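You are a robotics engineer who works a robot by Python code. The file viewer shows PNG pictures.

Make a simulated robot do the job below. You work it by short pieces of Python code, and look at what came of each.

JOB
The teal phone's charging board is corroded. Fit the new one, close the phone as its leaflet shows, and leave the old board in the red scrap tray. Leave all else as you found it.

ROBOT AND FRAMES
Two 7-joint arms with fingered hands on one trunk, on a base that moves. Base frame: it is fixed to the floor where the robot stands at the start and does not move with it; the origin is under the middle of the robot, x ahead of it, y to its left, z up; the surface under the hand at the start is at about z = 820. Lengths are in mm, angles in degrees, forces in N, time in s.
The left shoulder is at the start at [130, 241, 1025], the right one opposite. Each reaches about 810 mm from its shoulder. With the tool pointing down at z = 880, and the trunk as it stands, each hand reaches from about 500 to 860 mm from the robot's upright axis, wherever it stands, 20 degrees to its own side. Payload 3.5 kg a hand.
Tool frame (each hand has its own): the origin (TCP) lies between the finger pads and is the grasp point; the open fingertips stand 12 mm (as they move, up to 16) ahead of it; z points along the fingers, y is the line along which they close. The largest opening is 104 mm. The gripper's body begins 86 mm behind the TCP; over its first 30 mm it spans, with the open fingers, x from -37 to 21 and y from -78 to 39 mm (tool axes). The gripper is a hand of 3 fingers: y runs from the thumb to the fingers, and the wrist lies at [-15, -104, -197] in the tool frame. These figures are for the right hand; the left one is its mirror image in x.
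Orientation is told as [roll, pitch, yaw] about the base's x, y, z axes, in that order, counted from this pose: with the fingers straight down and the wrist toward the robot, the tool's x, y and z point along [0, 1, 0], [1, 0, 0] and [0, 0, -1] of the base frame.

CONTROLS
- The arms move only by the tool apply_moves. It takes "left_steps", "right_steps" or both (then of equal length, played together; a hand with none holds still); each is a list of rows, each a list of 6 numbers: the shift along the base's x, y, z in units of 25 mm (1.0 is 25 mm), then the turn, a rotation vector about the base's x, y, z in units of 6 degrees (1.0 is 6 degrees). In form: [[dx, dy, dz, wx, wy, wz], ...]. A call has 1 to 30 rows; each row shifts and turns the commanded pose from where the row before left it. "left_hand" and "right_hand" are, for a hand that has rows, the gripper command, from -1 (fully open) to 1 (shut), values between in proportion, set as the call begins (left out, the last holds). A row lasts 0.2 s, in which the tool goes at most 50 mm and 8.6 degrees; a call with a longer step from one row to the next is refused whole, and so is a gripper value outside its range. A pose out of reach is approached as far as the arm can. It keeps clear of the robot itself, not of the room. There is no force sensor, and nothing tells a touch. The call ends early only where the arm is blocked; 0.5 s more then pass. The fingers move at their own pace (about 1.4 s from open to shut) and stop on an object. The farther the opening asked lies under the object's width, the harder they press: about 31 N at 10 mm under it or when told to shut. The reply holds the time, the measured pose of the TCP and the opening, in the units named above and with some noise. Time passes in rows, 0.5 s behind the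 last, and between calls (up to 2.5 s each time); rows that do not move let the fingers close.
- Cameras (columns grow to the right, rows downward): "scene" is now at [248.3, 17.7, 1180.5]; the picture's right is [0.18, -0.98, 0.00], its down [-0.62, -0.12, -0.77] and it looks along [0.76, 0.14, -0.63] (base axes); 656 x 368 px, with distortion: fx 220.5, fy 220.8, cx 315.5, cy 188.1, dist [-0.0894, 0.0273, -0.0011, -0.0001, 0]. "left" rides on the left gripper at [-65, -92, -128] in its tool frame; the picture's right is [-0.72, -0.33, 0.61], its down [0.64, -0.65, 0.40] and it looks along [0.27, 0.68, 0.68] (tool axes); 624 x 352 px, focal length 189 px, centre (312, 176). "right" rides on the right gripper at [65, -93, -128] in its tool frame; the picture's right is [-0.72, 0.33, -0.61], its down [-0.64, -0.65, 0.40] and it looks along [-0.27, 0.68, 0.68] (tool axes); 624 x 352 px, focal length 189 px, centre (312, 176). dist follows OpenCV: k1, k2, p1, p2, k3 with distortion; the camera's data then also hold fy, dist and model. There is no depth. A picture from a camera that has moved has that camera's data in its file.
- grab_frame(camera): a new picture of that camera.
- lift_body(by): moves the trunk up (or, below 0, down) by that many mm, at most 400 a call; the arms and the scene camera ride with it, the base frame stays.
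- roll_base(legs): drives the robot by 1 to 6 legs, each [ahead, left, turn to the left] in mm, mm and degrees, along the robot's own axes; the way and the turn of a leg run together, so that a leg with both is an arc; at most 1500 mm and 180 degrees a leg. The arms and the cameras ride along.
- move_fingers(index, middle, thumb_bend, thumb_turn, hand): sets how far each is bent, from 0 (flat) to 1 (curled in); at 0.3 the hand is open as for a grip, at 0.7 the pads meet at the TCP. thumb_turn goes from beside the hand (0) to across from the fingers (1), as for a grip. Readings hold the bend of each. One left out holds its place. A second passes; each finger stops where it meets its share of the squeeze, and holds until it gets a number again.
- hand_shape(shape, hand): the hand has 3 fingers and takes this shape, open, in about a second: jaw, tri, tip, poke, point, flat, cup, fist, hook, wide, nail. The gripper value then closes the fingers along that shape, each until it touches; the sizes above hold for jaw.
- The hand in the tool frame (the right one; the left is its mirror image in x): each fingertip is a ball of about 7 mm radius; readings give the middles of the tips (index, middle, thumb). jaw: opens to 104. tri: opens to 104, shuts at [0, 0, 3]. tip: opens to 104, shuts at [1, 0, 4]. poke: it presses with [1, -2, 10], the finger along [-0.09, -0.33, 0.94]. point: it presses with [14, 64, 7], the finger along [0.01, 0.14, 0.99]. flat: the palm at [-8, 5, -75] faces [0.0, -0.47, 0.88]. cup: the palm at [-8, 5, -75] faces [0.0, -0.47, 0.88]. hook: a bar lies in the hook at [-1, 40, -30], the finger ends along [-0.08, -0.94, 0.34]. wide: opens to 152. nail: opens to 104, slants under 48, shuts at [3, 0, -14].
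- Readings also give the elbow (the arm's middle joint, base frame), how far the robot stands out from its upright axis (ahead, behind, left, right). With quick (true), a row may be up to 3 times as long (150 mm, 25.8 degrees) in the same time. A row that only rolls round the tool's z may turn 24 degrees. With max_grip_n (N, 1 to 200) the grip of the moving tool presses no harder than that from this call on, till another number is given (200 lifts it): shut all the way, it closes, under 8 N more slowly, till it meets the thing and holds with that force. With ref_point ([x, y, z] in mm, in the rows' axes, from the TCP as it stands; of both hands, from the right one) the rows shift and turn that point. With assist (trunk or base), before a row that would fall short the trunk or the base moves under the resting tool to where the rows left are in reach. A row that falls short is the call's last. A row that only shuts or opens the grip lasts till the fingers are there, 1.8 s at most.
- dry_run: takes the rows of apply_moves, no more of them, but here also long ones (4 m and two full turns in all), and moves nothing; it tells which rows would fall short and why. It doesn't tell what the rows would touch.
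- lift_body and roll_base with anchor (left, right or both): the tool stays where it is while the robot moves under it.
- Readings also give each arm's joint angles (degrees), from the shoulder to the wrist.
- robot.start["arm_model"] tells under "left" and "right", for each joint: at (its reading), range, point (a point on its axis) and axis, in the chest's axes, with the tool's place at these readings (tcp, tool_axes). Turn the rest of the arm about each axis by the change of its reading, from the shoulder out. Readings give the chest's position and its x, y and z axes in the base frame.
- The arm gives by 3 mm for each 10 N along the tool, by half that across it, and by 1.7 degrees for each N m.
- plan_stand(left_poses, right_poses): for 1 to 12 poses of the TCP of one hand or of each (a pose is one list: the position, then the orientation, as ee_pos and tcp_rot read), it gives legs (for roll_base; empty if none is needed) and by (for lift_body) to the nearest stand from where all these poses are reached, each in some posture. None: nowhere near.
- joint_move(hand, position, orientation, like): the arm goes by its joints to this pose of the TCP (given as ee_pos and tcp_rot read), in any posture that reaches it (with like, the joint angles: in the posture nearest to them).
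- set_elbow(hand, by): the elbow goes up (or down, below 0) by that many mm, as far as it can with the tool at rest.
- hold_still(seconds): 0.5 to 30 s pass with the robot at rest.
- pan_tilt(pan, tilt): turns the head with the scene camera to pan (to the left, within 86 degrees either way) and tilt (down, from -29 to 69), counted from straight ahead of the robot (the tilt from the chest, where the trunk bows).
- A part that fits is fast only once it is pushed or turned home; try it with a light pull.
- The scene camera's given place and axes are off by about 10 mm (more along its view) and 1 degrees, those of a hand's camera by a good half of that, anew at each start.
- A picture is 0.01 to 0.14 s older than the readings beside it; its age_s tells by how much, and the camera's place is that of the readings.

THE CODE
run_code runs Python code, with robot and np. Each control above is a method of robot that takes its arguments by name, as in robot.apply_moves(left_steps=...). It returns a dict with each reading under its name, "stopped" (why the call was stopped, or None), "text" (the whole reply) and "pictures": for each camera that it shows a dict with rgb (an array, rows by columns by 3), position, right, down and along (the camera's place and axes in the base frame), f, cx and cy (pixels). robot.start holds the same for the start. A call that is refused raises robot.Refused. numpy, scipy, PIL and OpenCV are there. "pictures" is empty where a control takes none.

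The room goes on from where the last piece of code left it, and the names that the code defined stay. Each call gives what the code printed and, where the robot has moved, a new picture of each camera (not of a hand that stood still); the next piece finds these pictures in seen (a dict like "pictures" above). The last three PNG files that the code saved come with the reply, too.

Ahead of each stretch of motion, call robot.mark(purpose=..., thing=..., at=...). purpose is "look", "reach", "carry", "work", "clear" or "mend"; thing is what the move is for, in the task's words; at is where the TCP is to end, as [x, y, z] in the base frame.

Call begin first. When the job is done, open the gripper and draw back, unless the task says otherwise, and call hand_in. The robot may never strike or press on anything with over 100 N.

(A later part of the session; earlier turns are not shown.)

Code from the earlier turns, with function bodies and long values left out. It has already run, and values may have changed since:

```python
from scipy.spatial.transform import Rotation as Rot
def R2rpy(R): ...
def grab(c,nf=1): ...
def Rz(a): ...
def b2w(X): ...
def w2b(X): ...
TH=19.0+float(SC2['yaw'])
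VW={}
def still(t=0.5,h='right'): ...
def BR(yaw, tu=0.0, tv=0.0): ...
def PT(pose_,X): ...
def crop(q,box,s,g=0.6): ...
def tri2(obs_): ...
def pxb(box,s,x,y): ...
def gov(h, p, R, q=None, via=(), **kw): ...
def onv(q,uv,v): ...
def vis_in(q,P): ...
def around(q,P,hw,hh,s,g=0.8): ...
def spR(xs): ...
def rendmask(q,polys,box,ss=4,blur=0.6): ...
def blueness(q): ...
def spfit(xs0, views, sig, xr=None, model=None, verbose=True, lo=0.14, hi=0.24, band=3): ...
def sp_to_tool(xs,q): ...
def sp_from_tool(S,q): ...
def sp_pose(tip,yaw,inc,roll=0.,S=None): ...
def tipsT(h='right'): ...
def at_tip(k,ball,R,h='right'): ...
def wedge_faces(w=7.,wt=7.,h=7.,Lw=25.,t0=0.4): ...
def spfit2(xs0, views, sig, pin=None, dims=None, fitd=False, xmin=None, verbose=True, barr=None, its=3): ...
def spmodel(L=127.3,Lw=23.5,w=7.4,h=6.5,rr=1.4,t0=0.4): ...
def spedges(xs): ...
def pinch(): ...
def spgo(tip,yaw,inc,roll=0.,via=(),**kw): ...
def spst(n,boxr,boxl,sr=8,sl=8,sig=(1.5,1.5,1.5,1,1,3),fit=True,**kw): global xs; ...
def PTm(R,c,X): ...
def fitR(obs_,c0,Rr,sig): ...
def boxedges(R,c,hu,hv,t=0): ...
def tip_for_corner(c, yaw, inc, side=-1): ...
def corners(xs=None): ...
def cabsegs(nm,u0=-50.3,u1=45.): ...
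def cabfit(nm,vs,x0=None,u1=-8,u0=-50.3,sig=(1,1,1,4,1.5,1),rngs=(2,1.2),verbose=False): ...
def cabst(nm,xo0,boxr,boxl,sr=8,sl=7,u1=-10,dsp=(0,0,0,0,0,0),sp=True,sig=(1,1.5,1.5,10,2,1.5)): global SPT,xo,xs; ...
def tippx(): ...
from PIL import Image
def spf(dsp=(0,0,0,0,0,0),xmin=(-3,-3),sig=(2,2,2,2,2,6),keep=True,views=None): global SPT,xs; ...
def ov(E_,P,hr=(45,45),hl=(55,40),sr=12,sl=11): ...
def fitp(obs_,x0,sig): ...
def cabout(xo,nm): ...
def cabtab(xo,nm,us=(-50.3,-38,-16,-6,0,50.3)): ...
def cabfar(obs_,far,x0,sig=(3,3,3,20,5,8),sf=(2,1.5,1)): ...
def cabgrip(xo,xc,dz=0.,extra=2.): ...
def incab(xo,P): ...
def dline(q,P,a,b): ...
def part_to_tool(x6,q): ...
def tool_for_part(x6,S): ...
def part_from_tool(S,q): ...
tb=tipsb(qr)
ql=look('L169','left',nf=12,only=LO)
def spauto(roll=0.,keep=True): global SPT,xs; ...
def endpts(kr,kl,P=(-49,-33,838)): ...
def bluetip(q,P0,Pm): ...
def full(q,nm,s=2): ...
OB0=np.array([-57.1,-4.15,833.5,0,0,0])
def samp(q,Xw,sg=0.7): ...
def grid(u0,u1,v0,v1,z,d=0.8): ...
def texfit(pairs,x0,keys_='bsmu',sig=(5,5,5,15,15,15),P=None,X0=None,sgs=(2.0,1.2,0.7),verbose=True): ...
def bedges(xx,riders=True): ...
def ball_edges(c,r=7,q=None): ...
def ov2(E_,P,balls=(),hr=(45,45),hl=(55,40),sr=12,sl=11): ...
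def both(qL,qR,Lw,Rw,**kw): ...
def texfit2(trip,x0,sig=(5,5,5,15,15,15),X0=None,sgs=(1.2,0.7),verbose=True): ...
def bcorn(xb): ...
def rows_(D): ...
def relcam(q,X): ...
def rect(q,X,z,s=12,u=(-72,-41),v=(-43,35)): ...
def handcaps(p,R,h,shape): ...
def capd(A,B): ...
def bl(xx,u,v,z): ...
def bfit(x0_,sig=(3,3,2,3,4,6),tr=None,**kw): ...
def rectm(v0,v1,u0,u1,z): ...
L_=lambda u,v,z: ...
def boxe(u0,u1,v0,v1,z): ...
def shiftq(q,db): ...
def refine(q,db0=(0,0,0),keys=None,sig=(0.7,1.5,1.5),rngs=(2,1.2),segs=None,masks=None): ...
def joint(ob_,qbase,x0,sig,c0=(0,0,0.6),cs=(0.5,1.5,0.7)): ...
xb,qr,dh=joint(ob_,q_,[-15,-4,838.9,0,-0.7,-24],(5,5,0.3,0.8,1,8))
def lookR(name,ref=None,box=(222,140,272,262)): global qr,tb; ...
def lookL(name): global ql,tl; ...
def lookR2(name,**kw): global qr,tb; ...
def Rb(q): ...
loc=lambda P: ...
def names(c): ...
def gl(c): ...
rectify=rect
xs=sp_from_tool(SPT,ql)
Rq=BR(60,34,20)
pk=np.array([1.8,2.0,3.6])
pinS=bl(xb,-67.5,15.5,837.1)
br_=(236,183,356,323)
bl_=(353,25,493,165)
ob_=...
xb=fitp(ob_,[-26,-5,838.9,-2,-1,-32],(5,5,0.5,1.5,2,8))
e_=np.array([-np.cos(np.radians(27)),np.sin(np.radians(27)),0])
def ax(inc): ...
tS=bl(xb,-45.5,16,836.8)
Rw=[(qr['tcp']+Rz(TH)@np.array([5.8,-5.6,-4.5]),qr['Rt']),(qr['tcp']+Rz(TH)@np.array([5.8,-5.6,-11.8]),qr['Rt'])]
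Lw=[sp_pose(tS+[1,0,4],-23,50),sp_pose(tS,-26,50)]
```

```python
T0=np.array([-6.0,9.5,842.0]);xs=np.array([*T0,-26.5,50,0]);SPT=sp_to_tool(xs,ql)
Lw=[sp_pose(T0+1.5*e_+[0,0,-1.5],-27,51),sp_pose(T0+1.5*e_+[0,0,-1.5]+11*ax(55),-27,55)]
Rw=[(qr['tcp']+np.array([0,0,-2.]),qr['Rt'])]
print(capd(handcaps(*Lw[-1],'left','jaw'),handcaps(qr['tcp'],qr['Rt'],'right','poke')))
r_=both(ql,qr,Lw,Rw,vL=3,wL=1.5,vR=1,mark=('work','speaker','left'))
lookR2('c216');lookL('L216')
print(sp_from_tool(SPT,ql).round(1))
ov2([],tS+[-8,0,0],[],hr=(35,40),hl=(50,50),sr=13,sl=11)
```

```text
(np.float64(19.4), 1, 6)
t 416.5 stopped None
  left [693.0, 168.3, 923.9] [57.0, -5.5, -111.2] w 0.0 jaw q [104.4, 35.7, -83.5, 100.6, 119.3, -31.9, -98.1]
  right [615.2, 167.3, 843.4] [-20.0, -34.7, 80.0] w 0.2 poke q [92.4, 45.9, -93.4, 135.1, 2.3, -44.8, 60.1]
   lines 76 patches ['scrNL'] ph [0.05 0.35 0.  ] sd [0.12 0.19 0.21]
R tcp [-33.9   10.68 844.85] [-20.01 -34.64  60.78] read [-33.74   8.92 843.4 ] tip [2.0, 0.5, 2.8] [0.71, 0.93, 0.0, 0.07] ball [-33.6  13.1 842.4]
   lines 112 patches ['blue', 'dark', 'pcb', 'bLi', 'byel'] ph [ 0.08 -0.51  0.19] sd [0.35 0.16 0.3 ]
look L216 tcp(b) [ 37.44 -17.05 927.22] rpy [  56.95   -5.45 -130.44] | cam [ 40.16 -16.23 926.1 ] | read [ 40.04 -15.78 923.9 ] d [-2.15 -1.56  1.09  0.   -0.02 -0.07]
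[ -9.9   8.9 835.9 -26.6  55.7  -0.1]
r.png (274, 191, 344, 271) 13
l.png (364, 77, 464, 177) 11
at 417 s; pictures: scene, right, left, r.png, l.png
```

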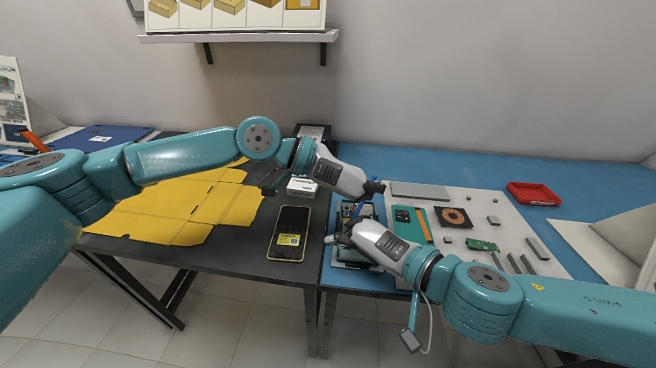

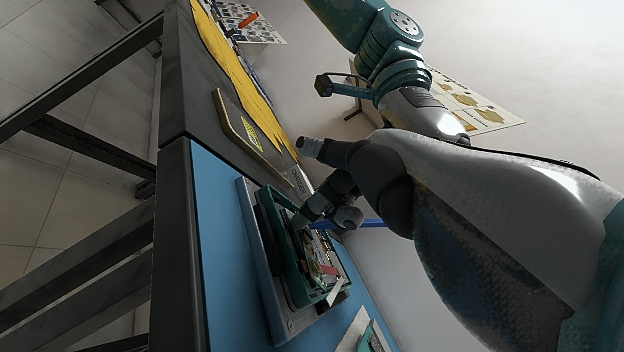

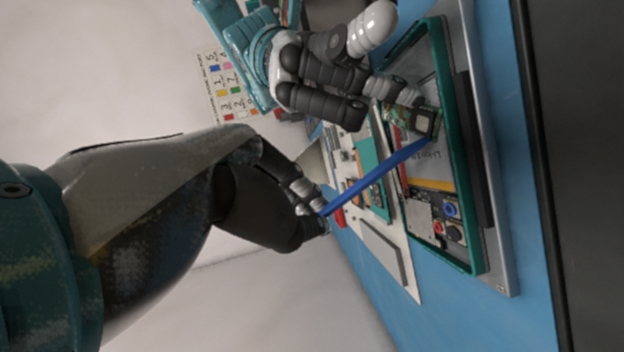

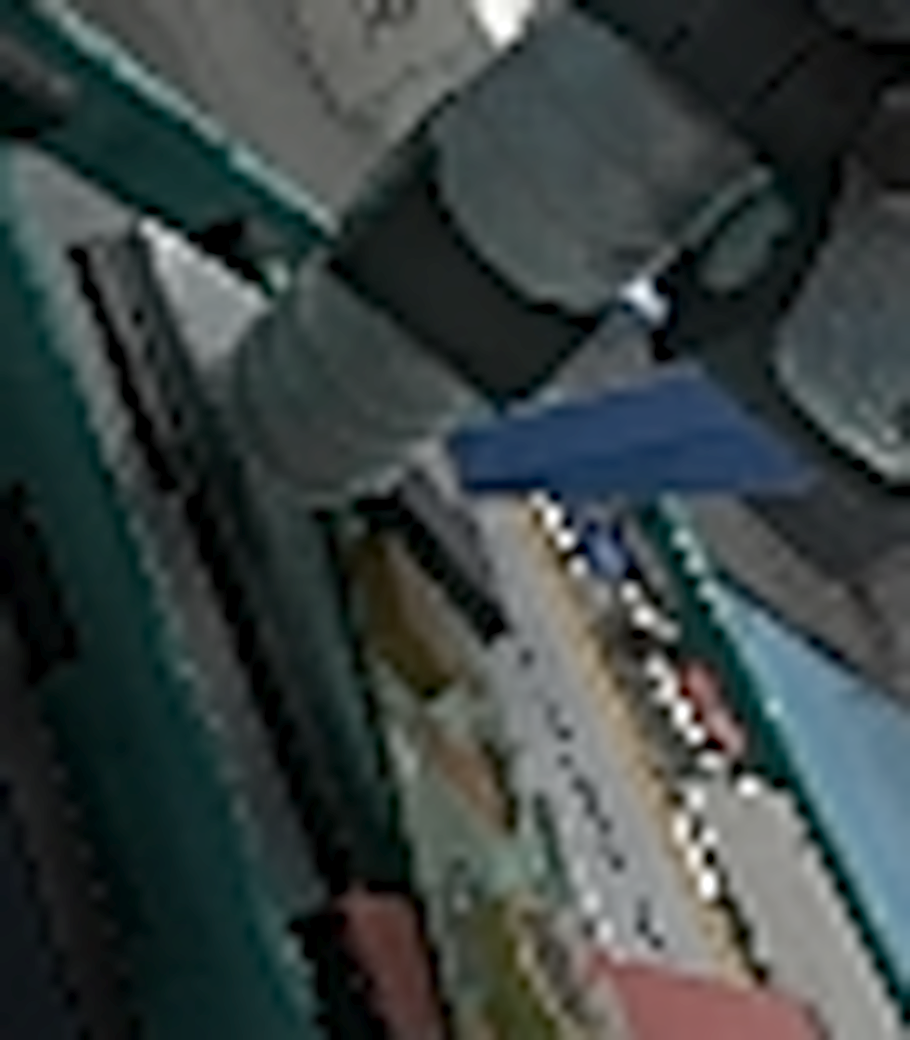

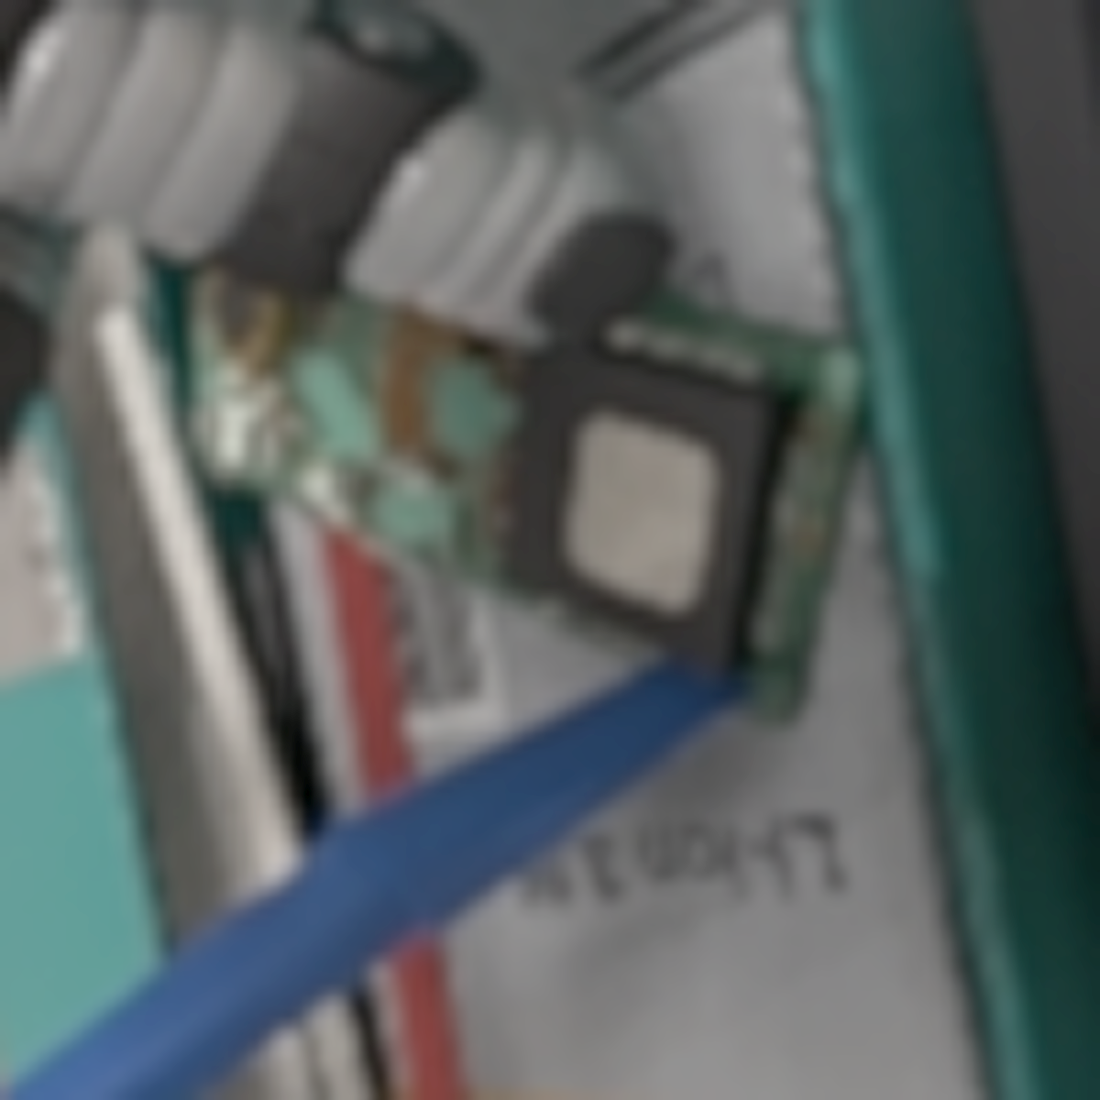

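```python
x208=np.array([-14.9,-3.48,839.06,1.16,-2.32,-23.36]);x214=np.array([-24.04,-5.34,838.03,-0.13,-2.47,-28.83])
gl_=np.vstack([grid(-68,-45,28.5,30,834,0.5),grid(-68,-66,19,30,834,0.5),grid(-56,-46,-14,2,833.5,0.6)])-OB0[:3]
gw_=grid(-63,-50,12,27,837.1,0.5)-OB0[:3]
x214b=texfit2([(VW['L208'],VW['L214'],gl_)],x214,sig=(2,2,.05,.05,.05,3),X0=x208)
x214s=texfit2([(VW['L208'],VW['L214'],gw_)],x214b,sig=(2,2,.05,.05,.05,3),X0=x208)
print((Rot.from_euler('z',28.8,degrees=True).apply((w2b(PT(x214s,gw_.mean(0)))-w2b(PT(x214b,gw_.mean(0))))[0])).round(2))
Image.fromarray(np.hstack([rectify(VW['L208'],x208,835,14,(-73,-40),(-2,35)),rectify(VW['L214'],x214b,835,14,(-73,-40),(-2,35))])).save('a.png')
```

```text
texfit [-24.21  -5.67 838.02   0.44  -2.46 -22.31] cost 2.033
texfit [-22.73  -5.02 838.02   0.44  -2.47 -26.42] cost 0.11
[ 2.67  1.38 -0.  ]
at 417 s; pictures: a.png
```

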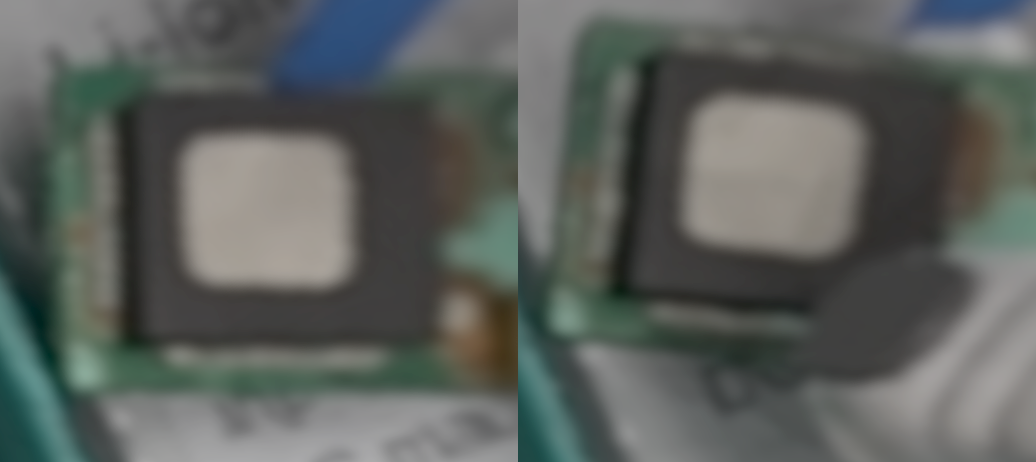

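```python
import inspect
lookR2('c217'); lookL('L217')
print(xb)
P=bl(xb,-57,15,836)
ov2([],P,hr=(70,60),hl=(70,50),sr=8,sl=8)
p=grab('scene',4)
Image.fromarray(p['rgb'].astype(np.uint8)).resize((1312,736),Image.LANCZOS).save('s.png')
```

```text
lines 77 patches ['scrNL'] ph [0.05 0.35 0.  ] sd [0.12 0.15 0.22]
R tcp [-33.94  10.63 844.87] [-20.   -34.65  60.79] read [-33.74   8.92 843.4 ] tip [2.0, 0.5, 2.8] [0.71, 0.93, 0.0, 0.07] ball [-33.6  13.1 842.4]
   lines 112 patches ['blue', 'dark', 'pcb', 'bLi', 'byel'] ph [ 0.05 -0.51  0.19] sd [0.35 0.16 0.29]
look L217 tcp(b) [ 37.4  -17.05 927.23] rpy [  56.95   -5.45 -130.44] | cam [ 40.16 -16.23 926.1 ] | read [ 40.04 -15.78 923.9 ] d [-2.18 -1.57  1.1   0.01 -0.02 -0.07]
[-24.04  -5.34 838.03  -0.13  -2.47 -28.83]
r.png (235, 167, 375, 287) 8
l.png (349, 72, 489, 172) 8
at 417 s; pictures: r.png, l.png, s.png
```

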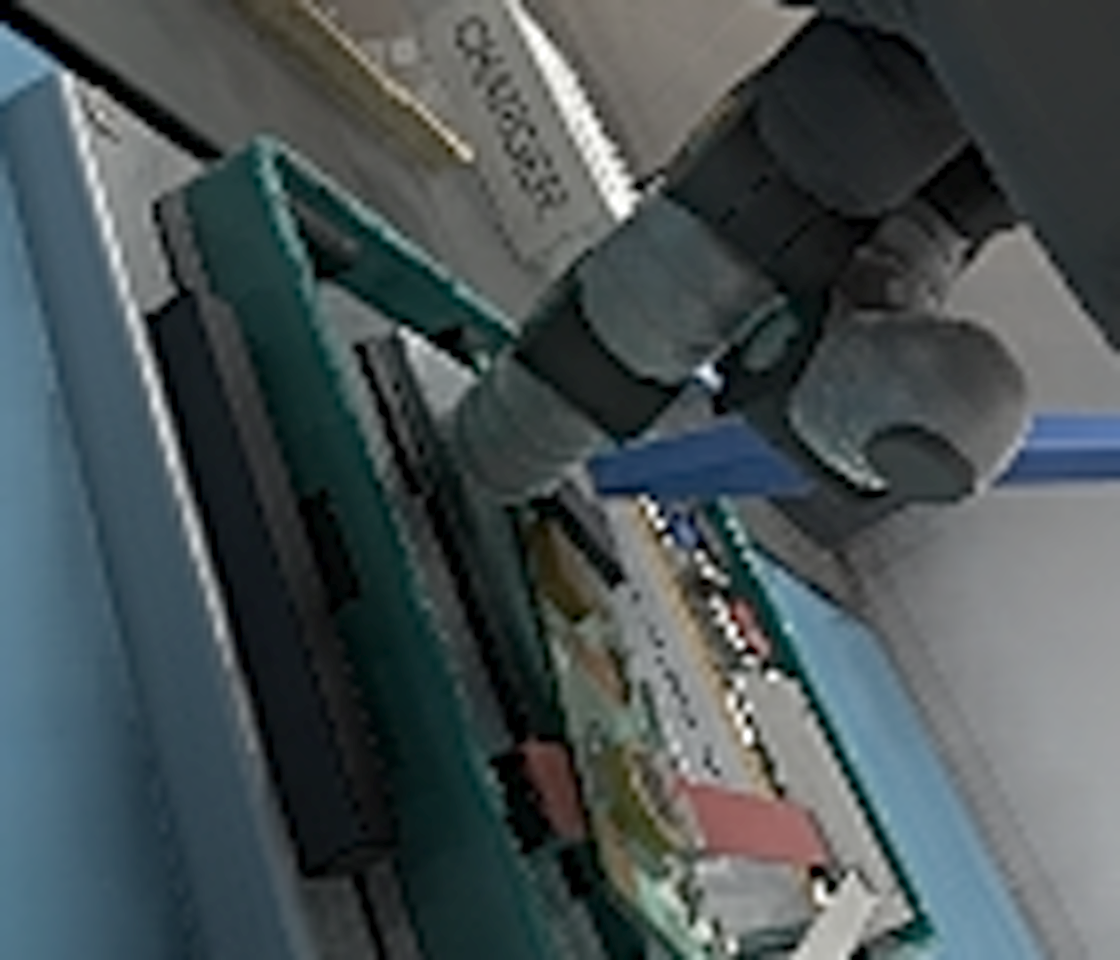

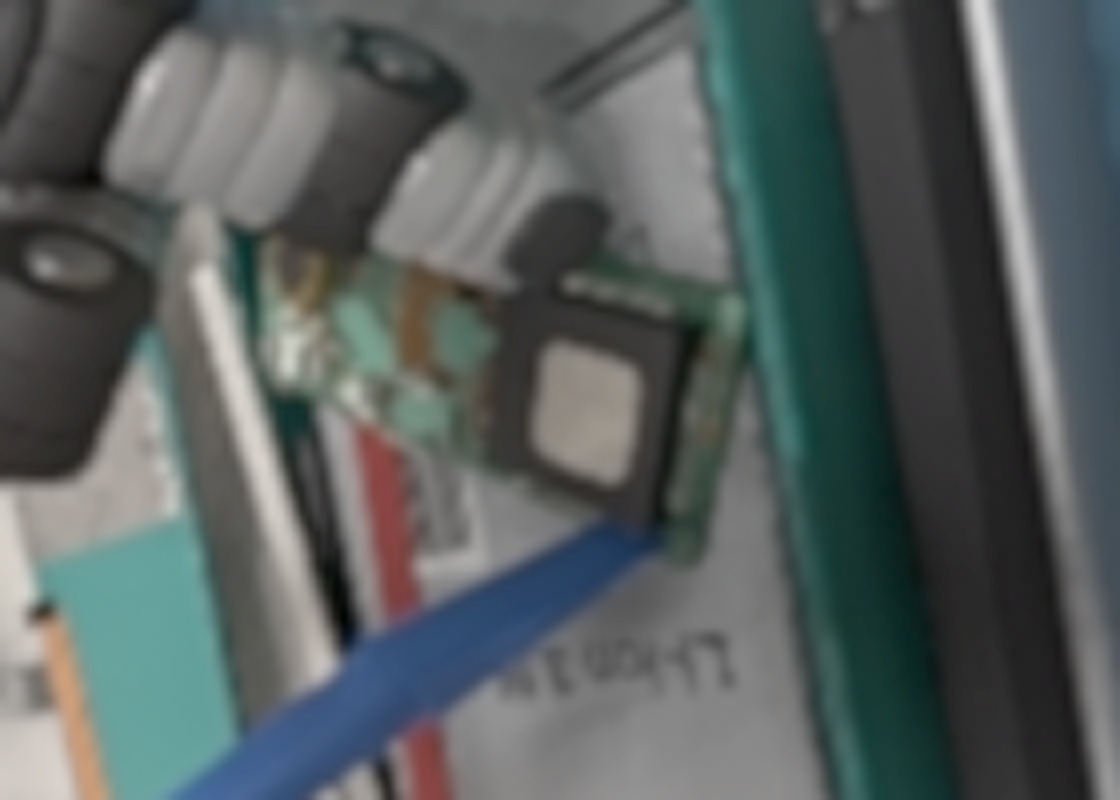

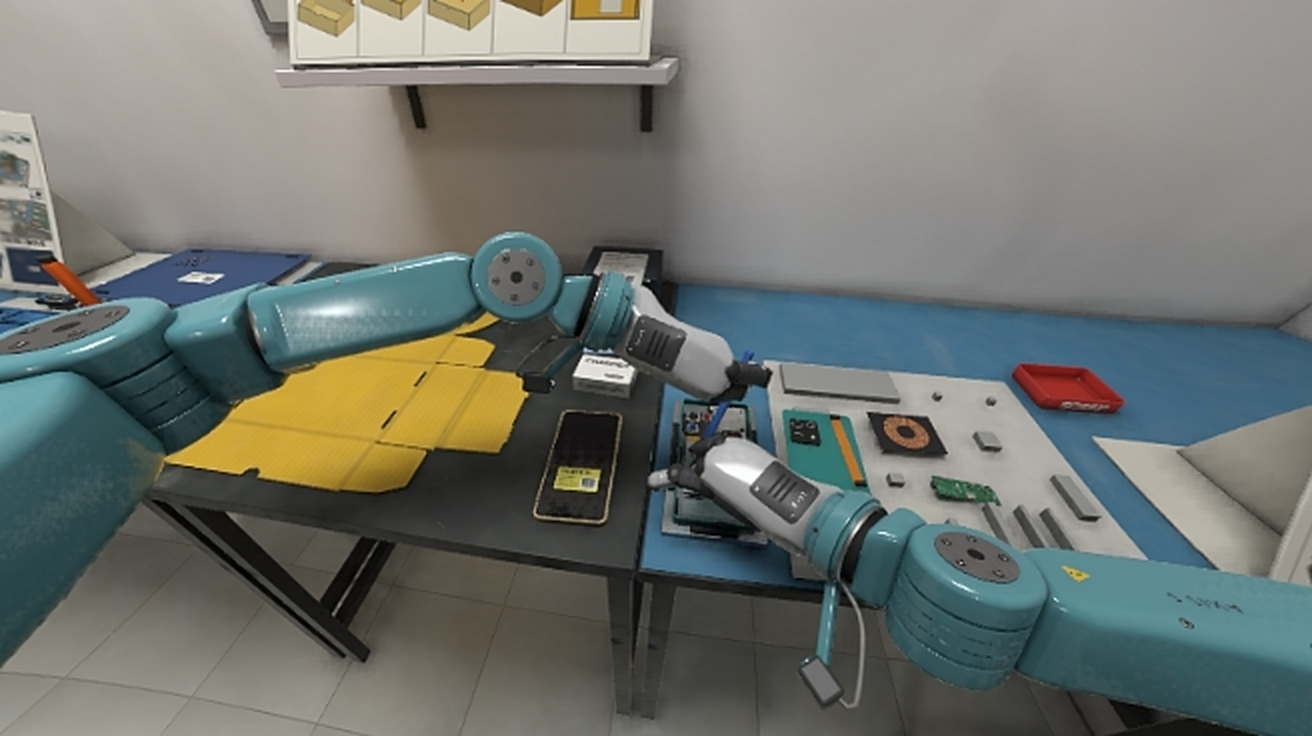

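```python
bx=(349,72,489,172)
ob_=[(ql,pxb(bx,8,748,293),L_(-68,31,833.5)),(ql,pxb(bx,8,697,565),L_(-44.5,31,833.5)),(ql,pxb(bx,8,262,385),L_(-44.5,-39.3,833.5)),(ql,pxb(bx,8,490,465),L_(-48.3,6.3,837.1)),(ql,pxb(bx,8,690,322),L_(-65,27.6,837.1))]
xb2=fitp(ob_,xb,(5,5,0.5,1.5,1.5,8))
P=bl(xb2,-57,15,836)
ov2(bedges(xb2),P,balls=[b2w(tb[0])] if False else (),hr=(50,50),hl=(50,36),sr=11,sl=12)
print(sp_from_tool(SPT,ql).round(1))
```

```text
fit [-24.66  -7.29 837.43  -1.55  -1.89 -25.83] res [ 1.4 -0.6  0.6  0.5  0.3  0.2 -1.2 -0.7 -1.5  0.7]
r.png (254, 179, 354, 279) 11
l.png (369, 84, 469, 156) 12
[ -9.9   8.9 835.9 -26.6  55.7  -0.1]
at 417 s; pictures: r.png, l.png
```

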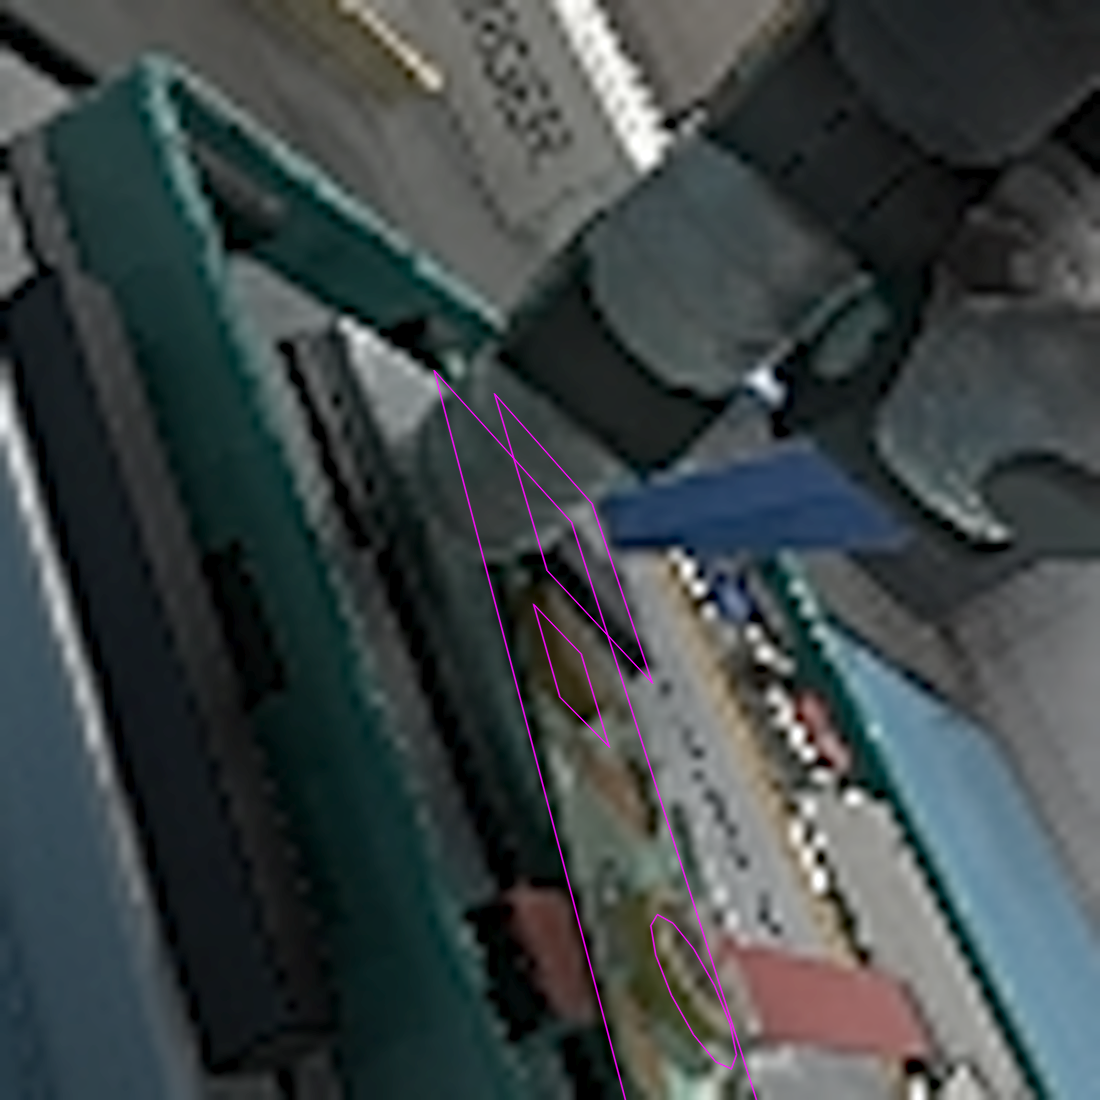

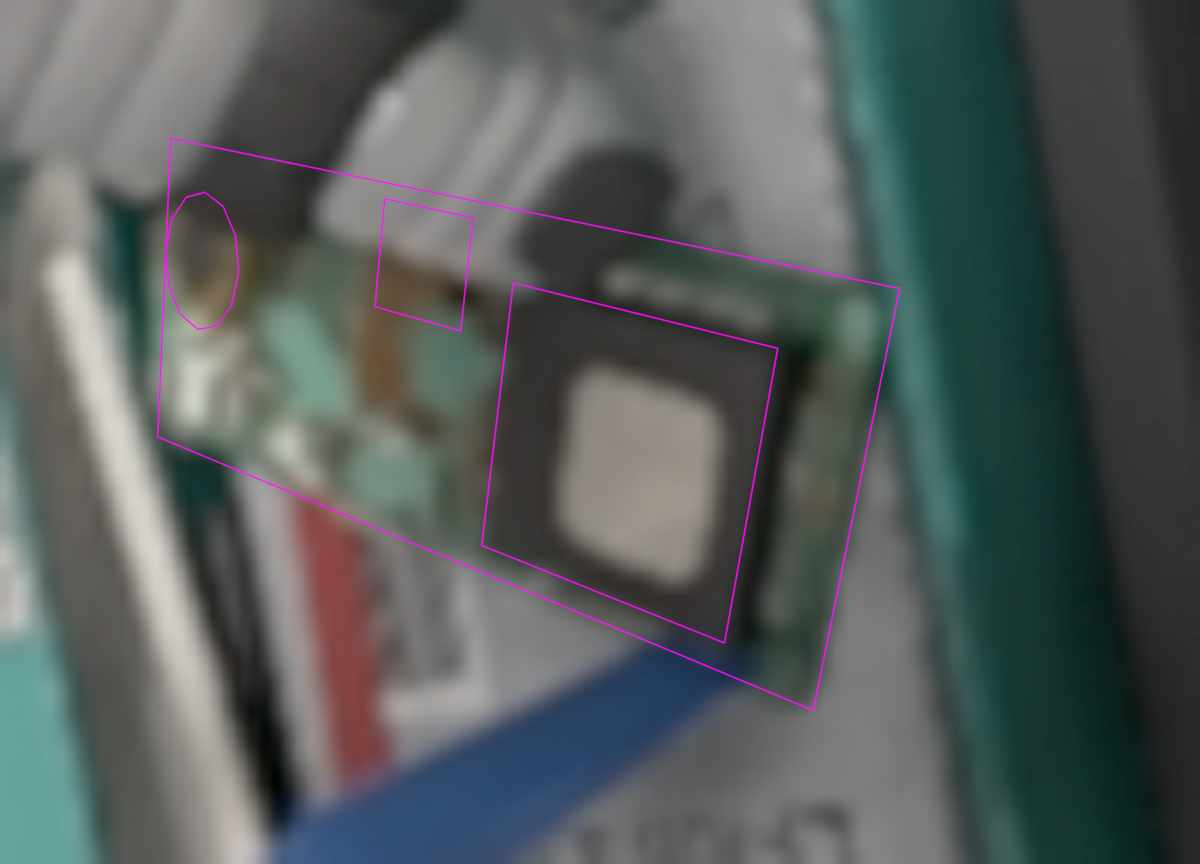

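```python
xb=xb2.copy()
p=grab('left',24)
q=dict(ql); q['rgb']=p['rgb']
Pt=bl(xb,-48,24,834.5)
_,box=around(ql,Pt,22,16,1); print(box)
im=crop(q,box,26,0.6)
Image.fromarray(im).save('l.png')
# earlier view of the board for the ridge layout
print([k for k in VW.keys()][-30:])
print(Pt)
```

```text
(406, 119, 450, 151)
['c203', 'L203', 'c204', 'L204', 'c205', 'L205', 'c206', 'L206', 'c207', 'L207', 'c208', 'L208', 'c209', 'L209', 'c210', 'L210', 'c211', 'L211', 'c212', 'L212', 'c213', 'L213', 'c214', 'L214', 'c215', 'L215', 'c216', 'L216', 'c217', 'L217']
[ -4.21  14.1  837.97]
at 417 s; pictures: l.png
```

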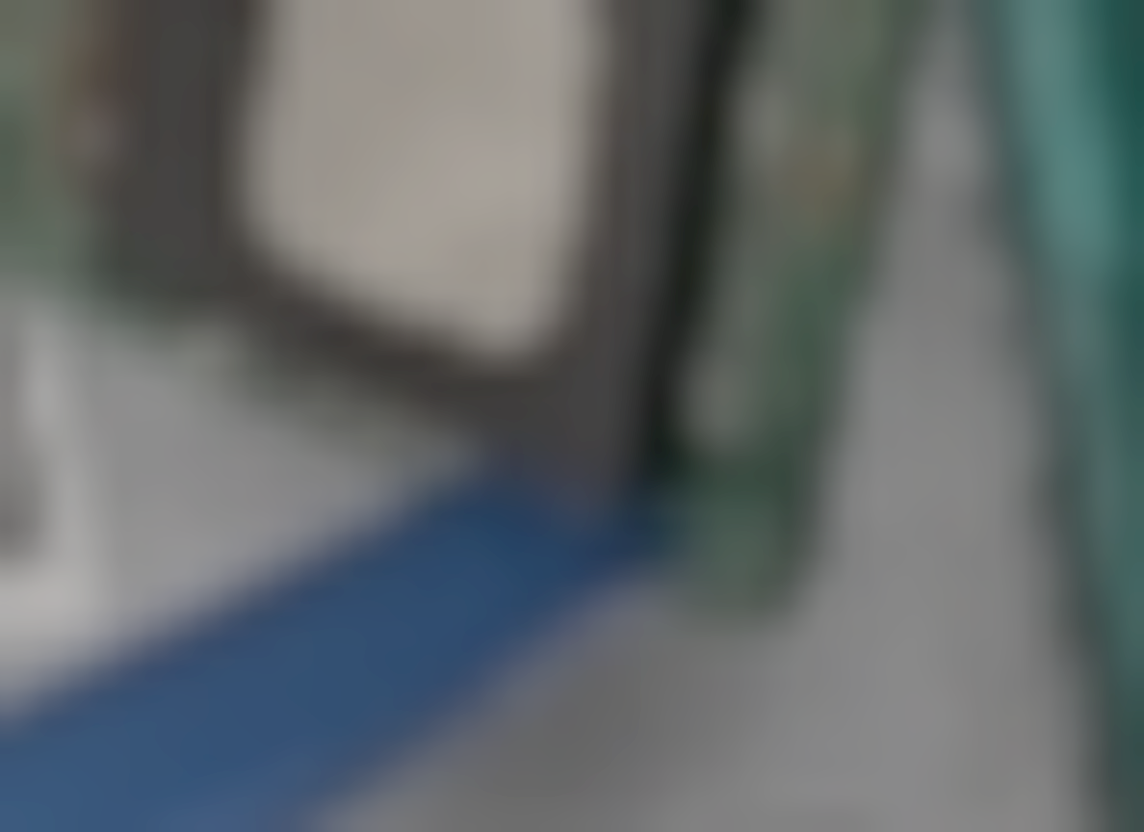

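```python
def lever(T,yaw,dinc,push=0.,inc1=40.,shift=(0,0,0),q=None,nv=3):
    # rotate the left hand about bench point T so the spudger's inclination changes by dinc; push along final axis
    q=q or ql
    lat=np.array([-np.sin(np.radians(yaw)),np.cos(np.radians(yaw)),0])
    a=np.array([np.cos(np.radians(inc1))*np.cos(np.radians(yaw)),np.cos(np.radians(inc1))*np.sin(np.radians(yaw)),np.sin(np.radians(inc1))])
    p0=w2b(q['tcp']);W=[]
    for s_ in np.linspace(0,1,nv+1)[1:]:
        Rr=Rot.from_rotvec(-np.radians(dinc*s_)*lat).as_matrix()
        W.append((b2w(np.array(T)+Rr@(p0-T)-a*push*s_+np.array(shift)*s_),Rz(TH)@Rr@Rz(-TH)@q['Rt']))
    return W
T=bl(xb,-48,24.5,834);print(T)
W=lever(T,-29,-17,push=2.5,inc1=38)
print(w2b(W[-1][0]),R2rpy(Rz(-TH)@W[-1][1]))
print(capd(handcaps(*W[-1],'left','jaw'),handcaps(qr['tcp'],qr['Rt'],'right','poke')))
print([np.round(w2b(c[1])[2]-c[2]) for c in handcaps(*W[-1],'left','jaw')])
r=gov('left',*W[-1],q=ql,via=W[:-1],vmax=8,wmax=4,mark=('work','speaker on the old board'))
lookR2('c218'); lookL('L218')
ov2(bedges(xb),bl(xb,-57,15,836),hr=(50,50),hl=(50,36),sr=11,sl=12)
```

```text
[ -3.98  14.53 837.45]
[ 56.67 -27.73 906.71] [  40.11   -8.54 -128.37]
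(np.float64(48.4), 1, 6)
[np.float64(918.0), np.float64(956.0), np.float64(932.0), np.float64(969.0), np.float64(916.0), np.float64(954.0), np.float64(958.0), np.float64(1008.0), np.float64(924.0), np.float64(1015.0)]
t 418.2 [ 60.32 -26.25 903.8 ] [40.4, -8.7, -109.2] w 0.0 [[-6.5, 5.4, 4.3], [14.6, 7.1, 3.6], [4.6, -10.3, 1.4]] [0.7, 0.69, 0.67, 1.0]
   lines 78 patches ['lab', 'scrNL', 'tph_nr'] ph [0.05 0.35 0.  ] sd [0.14 0.14 0.22]
R tcp [-33.95  10.81 845.  ] [-20.02 -34.7   60.81] read [-33.3   9.3 842.6] tip [2.4, -0.3, 3.0] [0.71, 0.93, 0.0, 0.07] ball [-34.1  13.  841.8]
   lines 119 patches ['blue', 'dark', 'bLi'] ph [ 0.07 -0.58  0.18] sd [0.31 0.14 0.28]
look L218 tcp(b) [ 58.13 -27.26 905.84] rpy [  40.31   -8.49 -128.4 ] | cam [ 59.54 -25.95 904.3 ] | read [ 60.32 -26.25 903.8 ] d [-0.96 -1.78  1.63  0.04 -0.01  0.03]
r.png (254, 179, 354, 279) 11
l.png (368, 83, 468, 155) 12
at 418 s; pictures: scene, left, r.png, l.png
```

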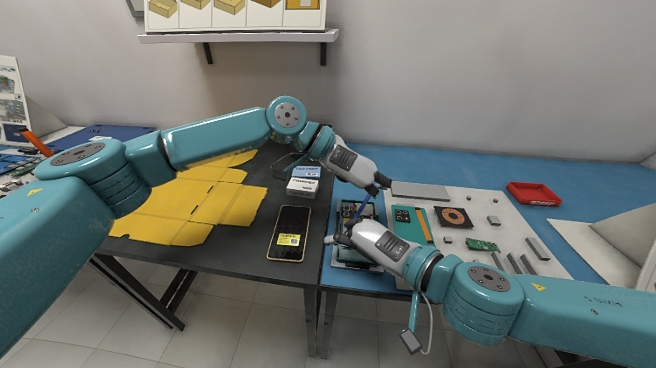

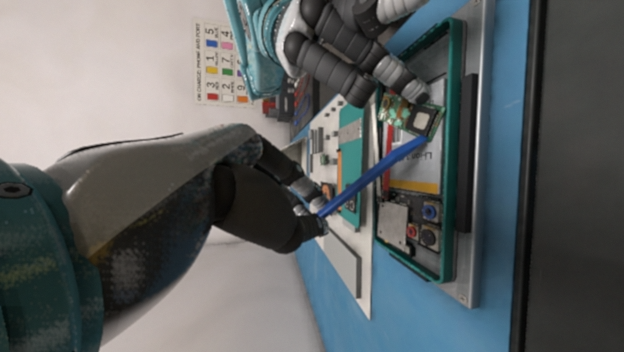

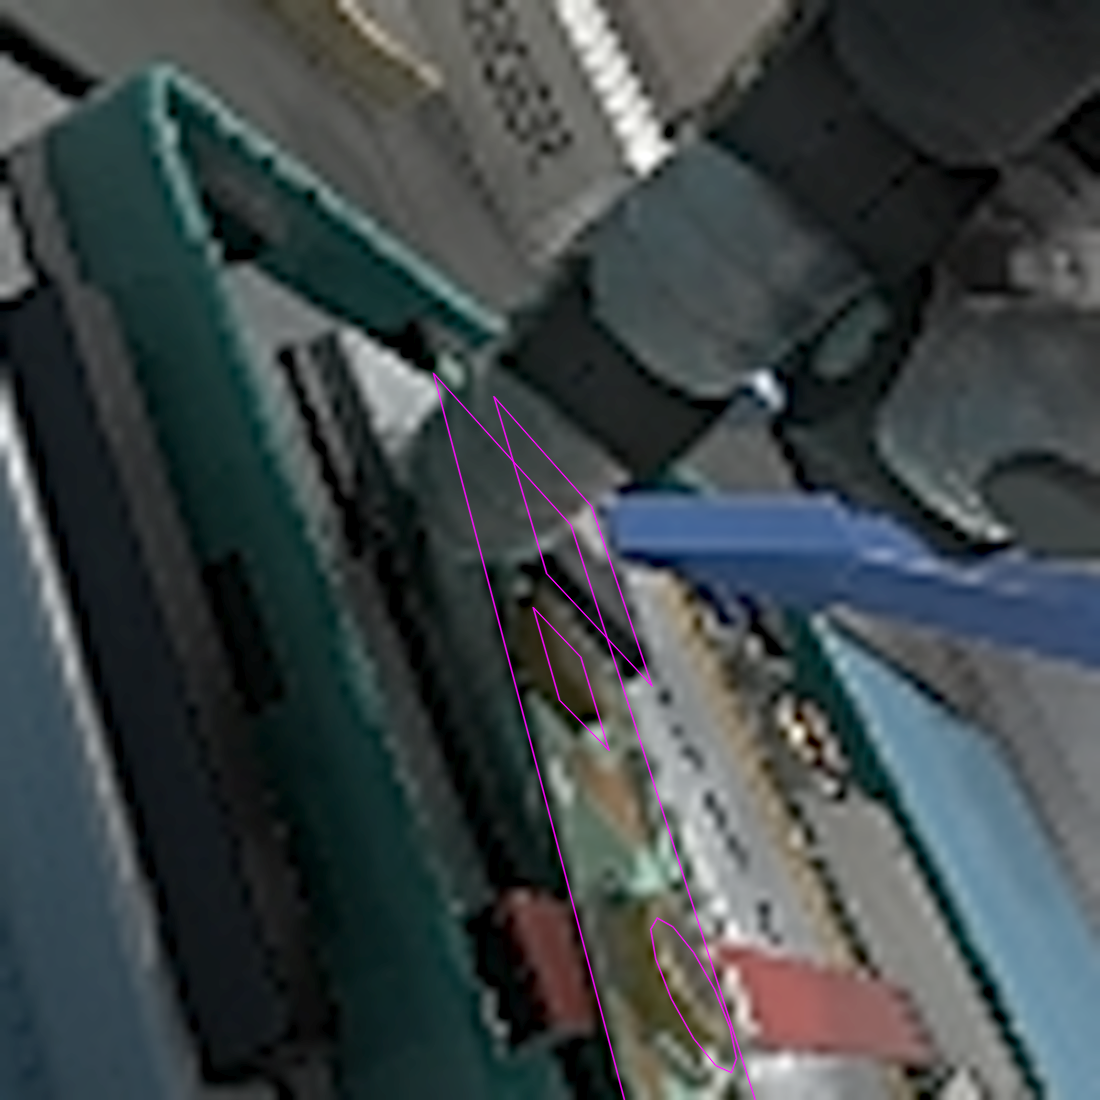

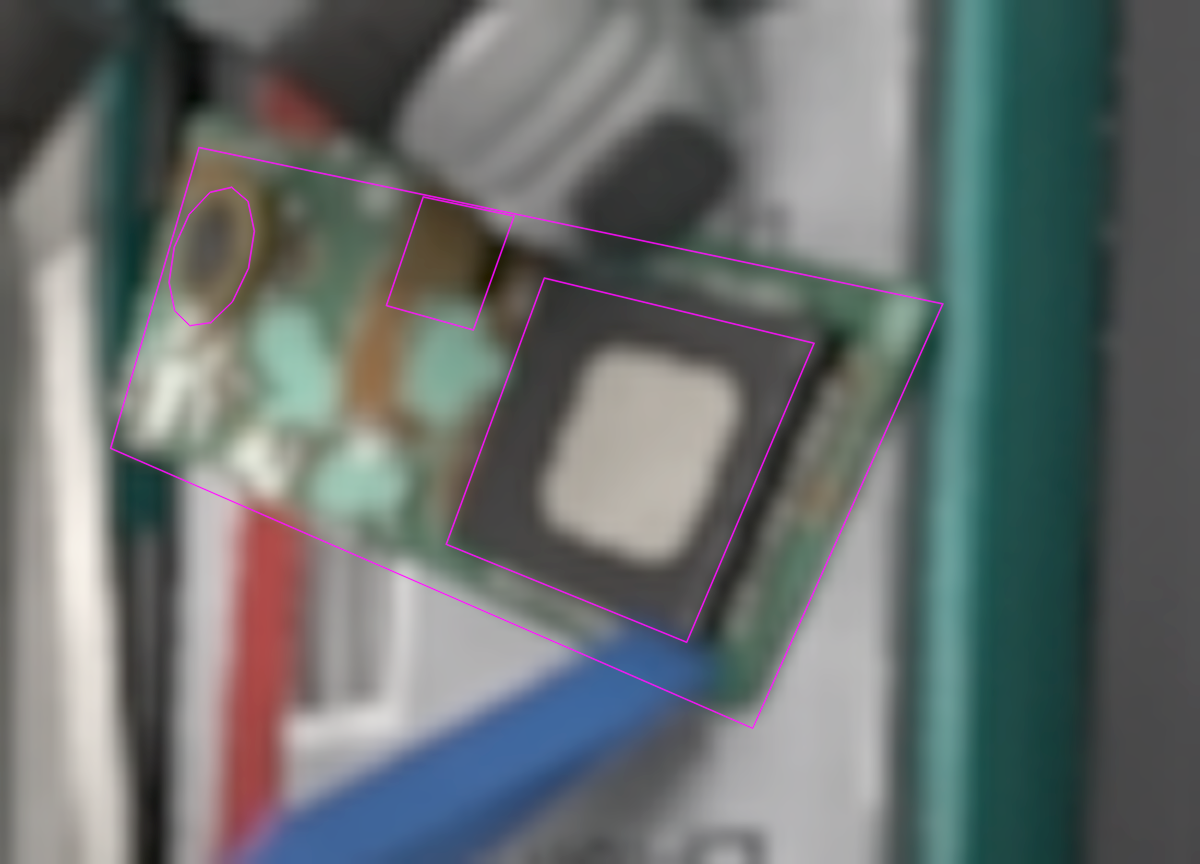

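```python
T=bl(xb,-49,24.5,834)
W=lever(T,-29,+17,push=3.0,inc1=52,shift=(0.5,1.5,0))
print(w2b(W[-1][0]),R2rpy(Rz(-TH)@W[-1][1]))
r=gov('left',*W[-1],q=ql,via=W[:-1],vmax=8,wmax=4,mark=('work','speaker on the old board'))
lookR2('c219'); lookL('L219')
ov2(bedges(xb),bl(xb,-57,15,836),hr=(50,50),hl=(50,36),sr=11,sl=12)
```

```text
[ 36.63 -13.57 922.59] [  57.15   -5.39 -130.45]
t 419.9 [ 37.25 -11.32 922.5 ] [57.2, -5.5, -111.3] w 0.0 [[-6.5, 5.4, 4.3], [14.6, 7.1, 3.6], [4.8, -10.4, 1.7]] [0.7, 0.69, 0.67, 1.0]
   lines 74 patches ['lab', 'scrNL', 'tph_nr'] ph [0.05 0.35 0.  ] sd [0.1  0.28 0.18]
R tcp [-33.95  11.43 845.7 ] [-20.1  -34.68  60.73] read [-33.26   9.39 843.  ] tip [2.4, -0.3, 3.0] [0.71, 0.93, 0.0, 0.07] ball [-34.1  13.6 842.5]
   lines 110 patches ['blue', 'dark', 'bLi', 'byel'] ph [-0.27 -0.28  0.16] sd [0.26 0.21 0.31]
look L219 tcp(b) [ 35.83 -13.07 925.46] rpy [  57.16   -5.5  -130.57] | cam [ 37.79 -11.35 923.79] | read [ 37.25 -11.32 922.5 ] d [-1.22 -2.21  1.62  0.01 -0.04 -0.03]
r.png (254, 180, 354, 280) 11
l.png (363, 87, 463, 159) 12
at 420 s; pictures: scene, left, r.png, l.png
```

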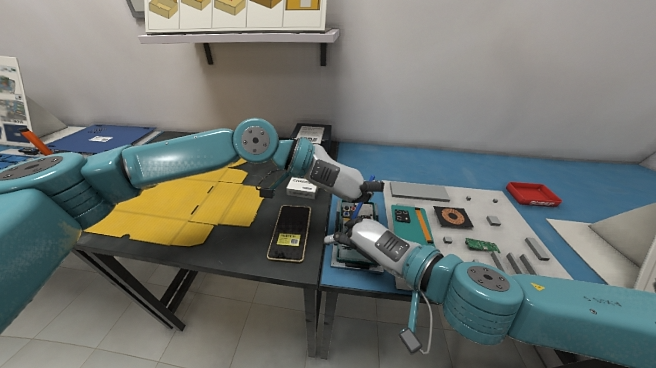

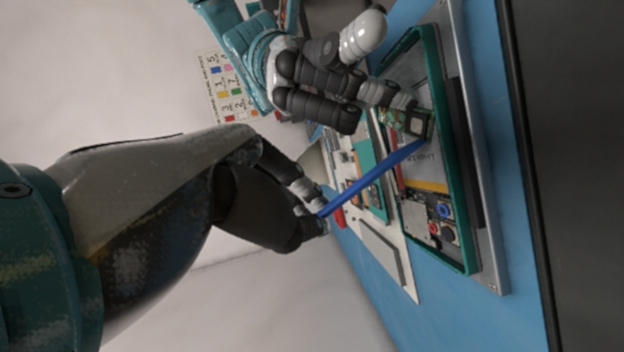

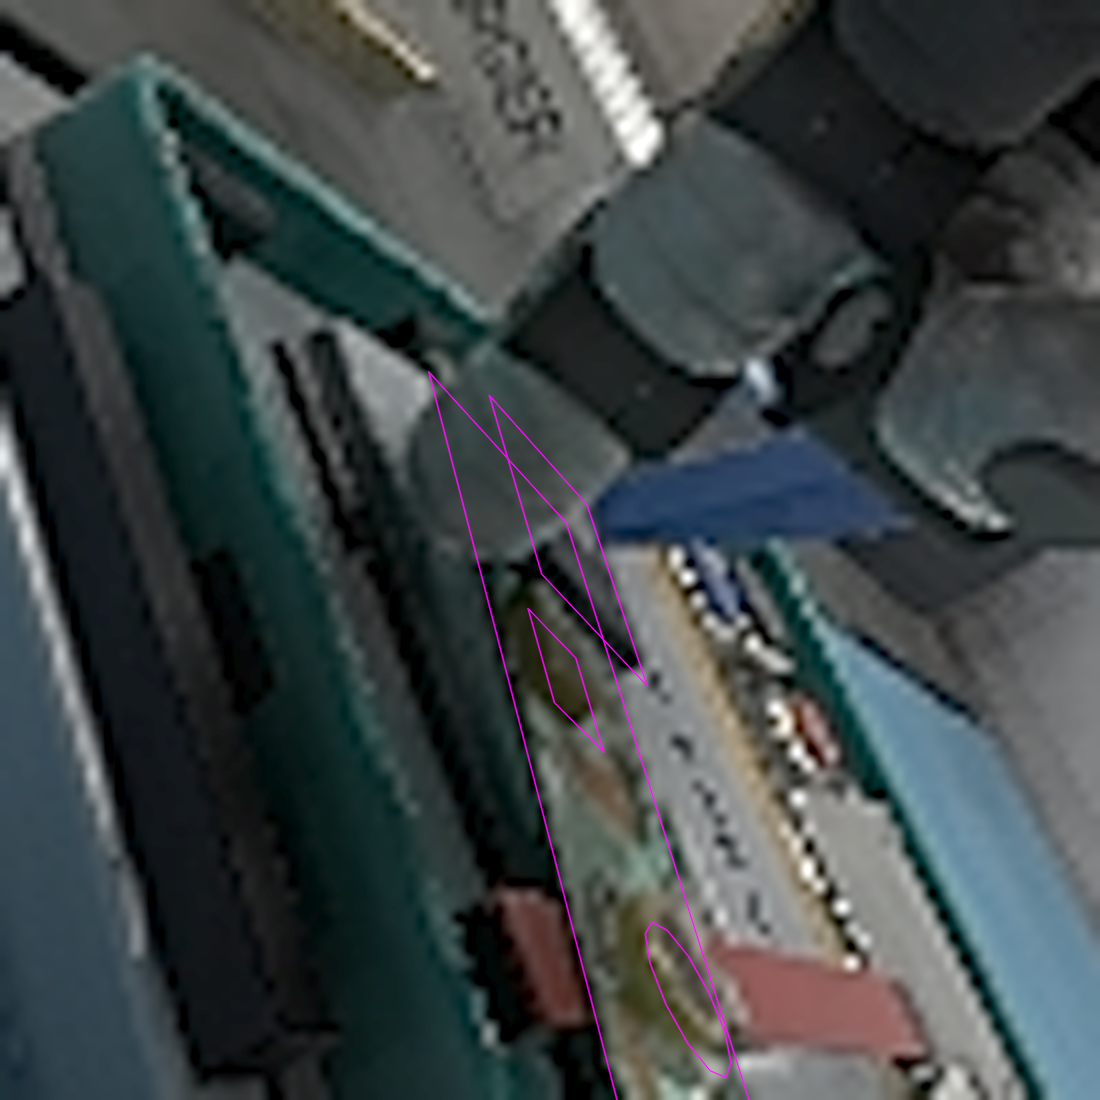

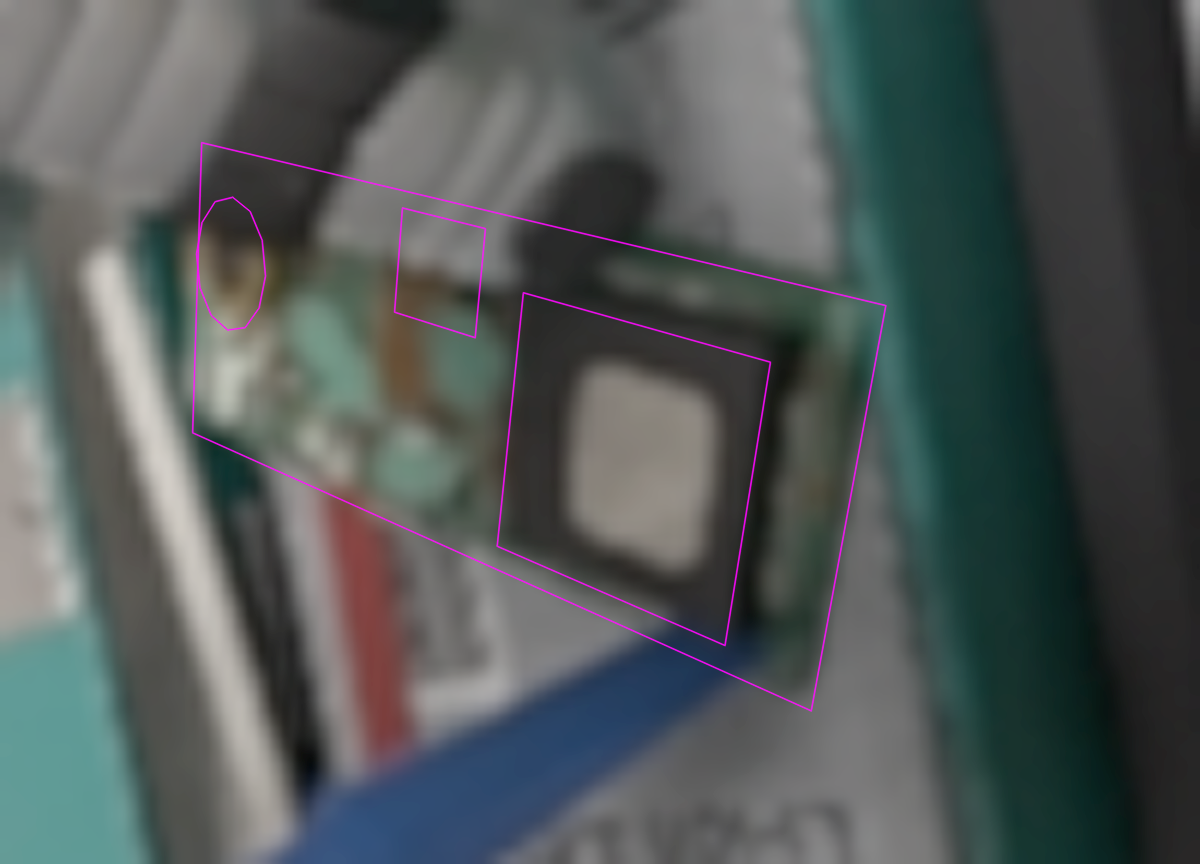

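```python
try:
    spauto(keep=False)
except Exception as e: print(e)
print(xs.round(1), loc(xs[:3]), pinch())
ov2(spedges(xs),bl(xb,-48,24,836),hr=(35,35),hl=(36,26),sr=15,sl=16)
```

```text
auto [ -2.5  16.9 841.6 -35.7  54.2   0. ] [0.65, 0.65] 99.3 | pred [-11.3  12.7 833.9 -26.5  55.9  -0.3]
spudger [ -2.85  16.21 840.79 -33.85  56.66   9.74] sd [0.04 0.06 0.08 0.14 0.07 0.75] cost 221
[[-4.36, 13.07, 840.46], [-1.34, 19.35, 841.11]]
[ -2.8  16.2 840.8 -33.8  56.7   9.7] [-47.6  26.4 837.4] [ 40.39 -13.99 925.55]
r.png (271, 193, 341, 263) 15
l.png (384, 112, 456, 164) 16
at 420 s; pictures: r.png, l.png
```

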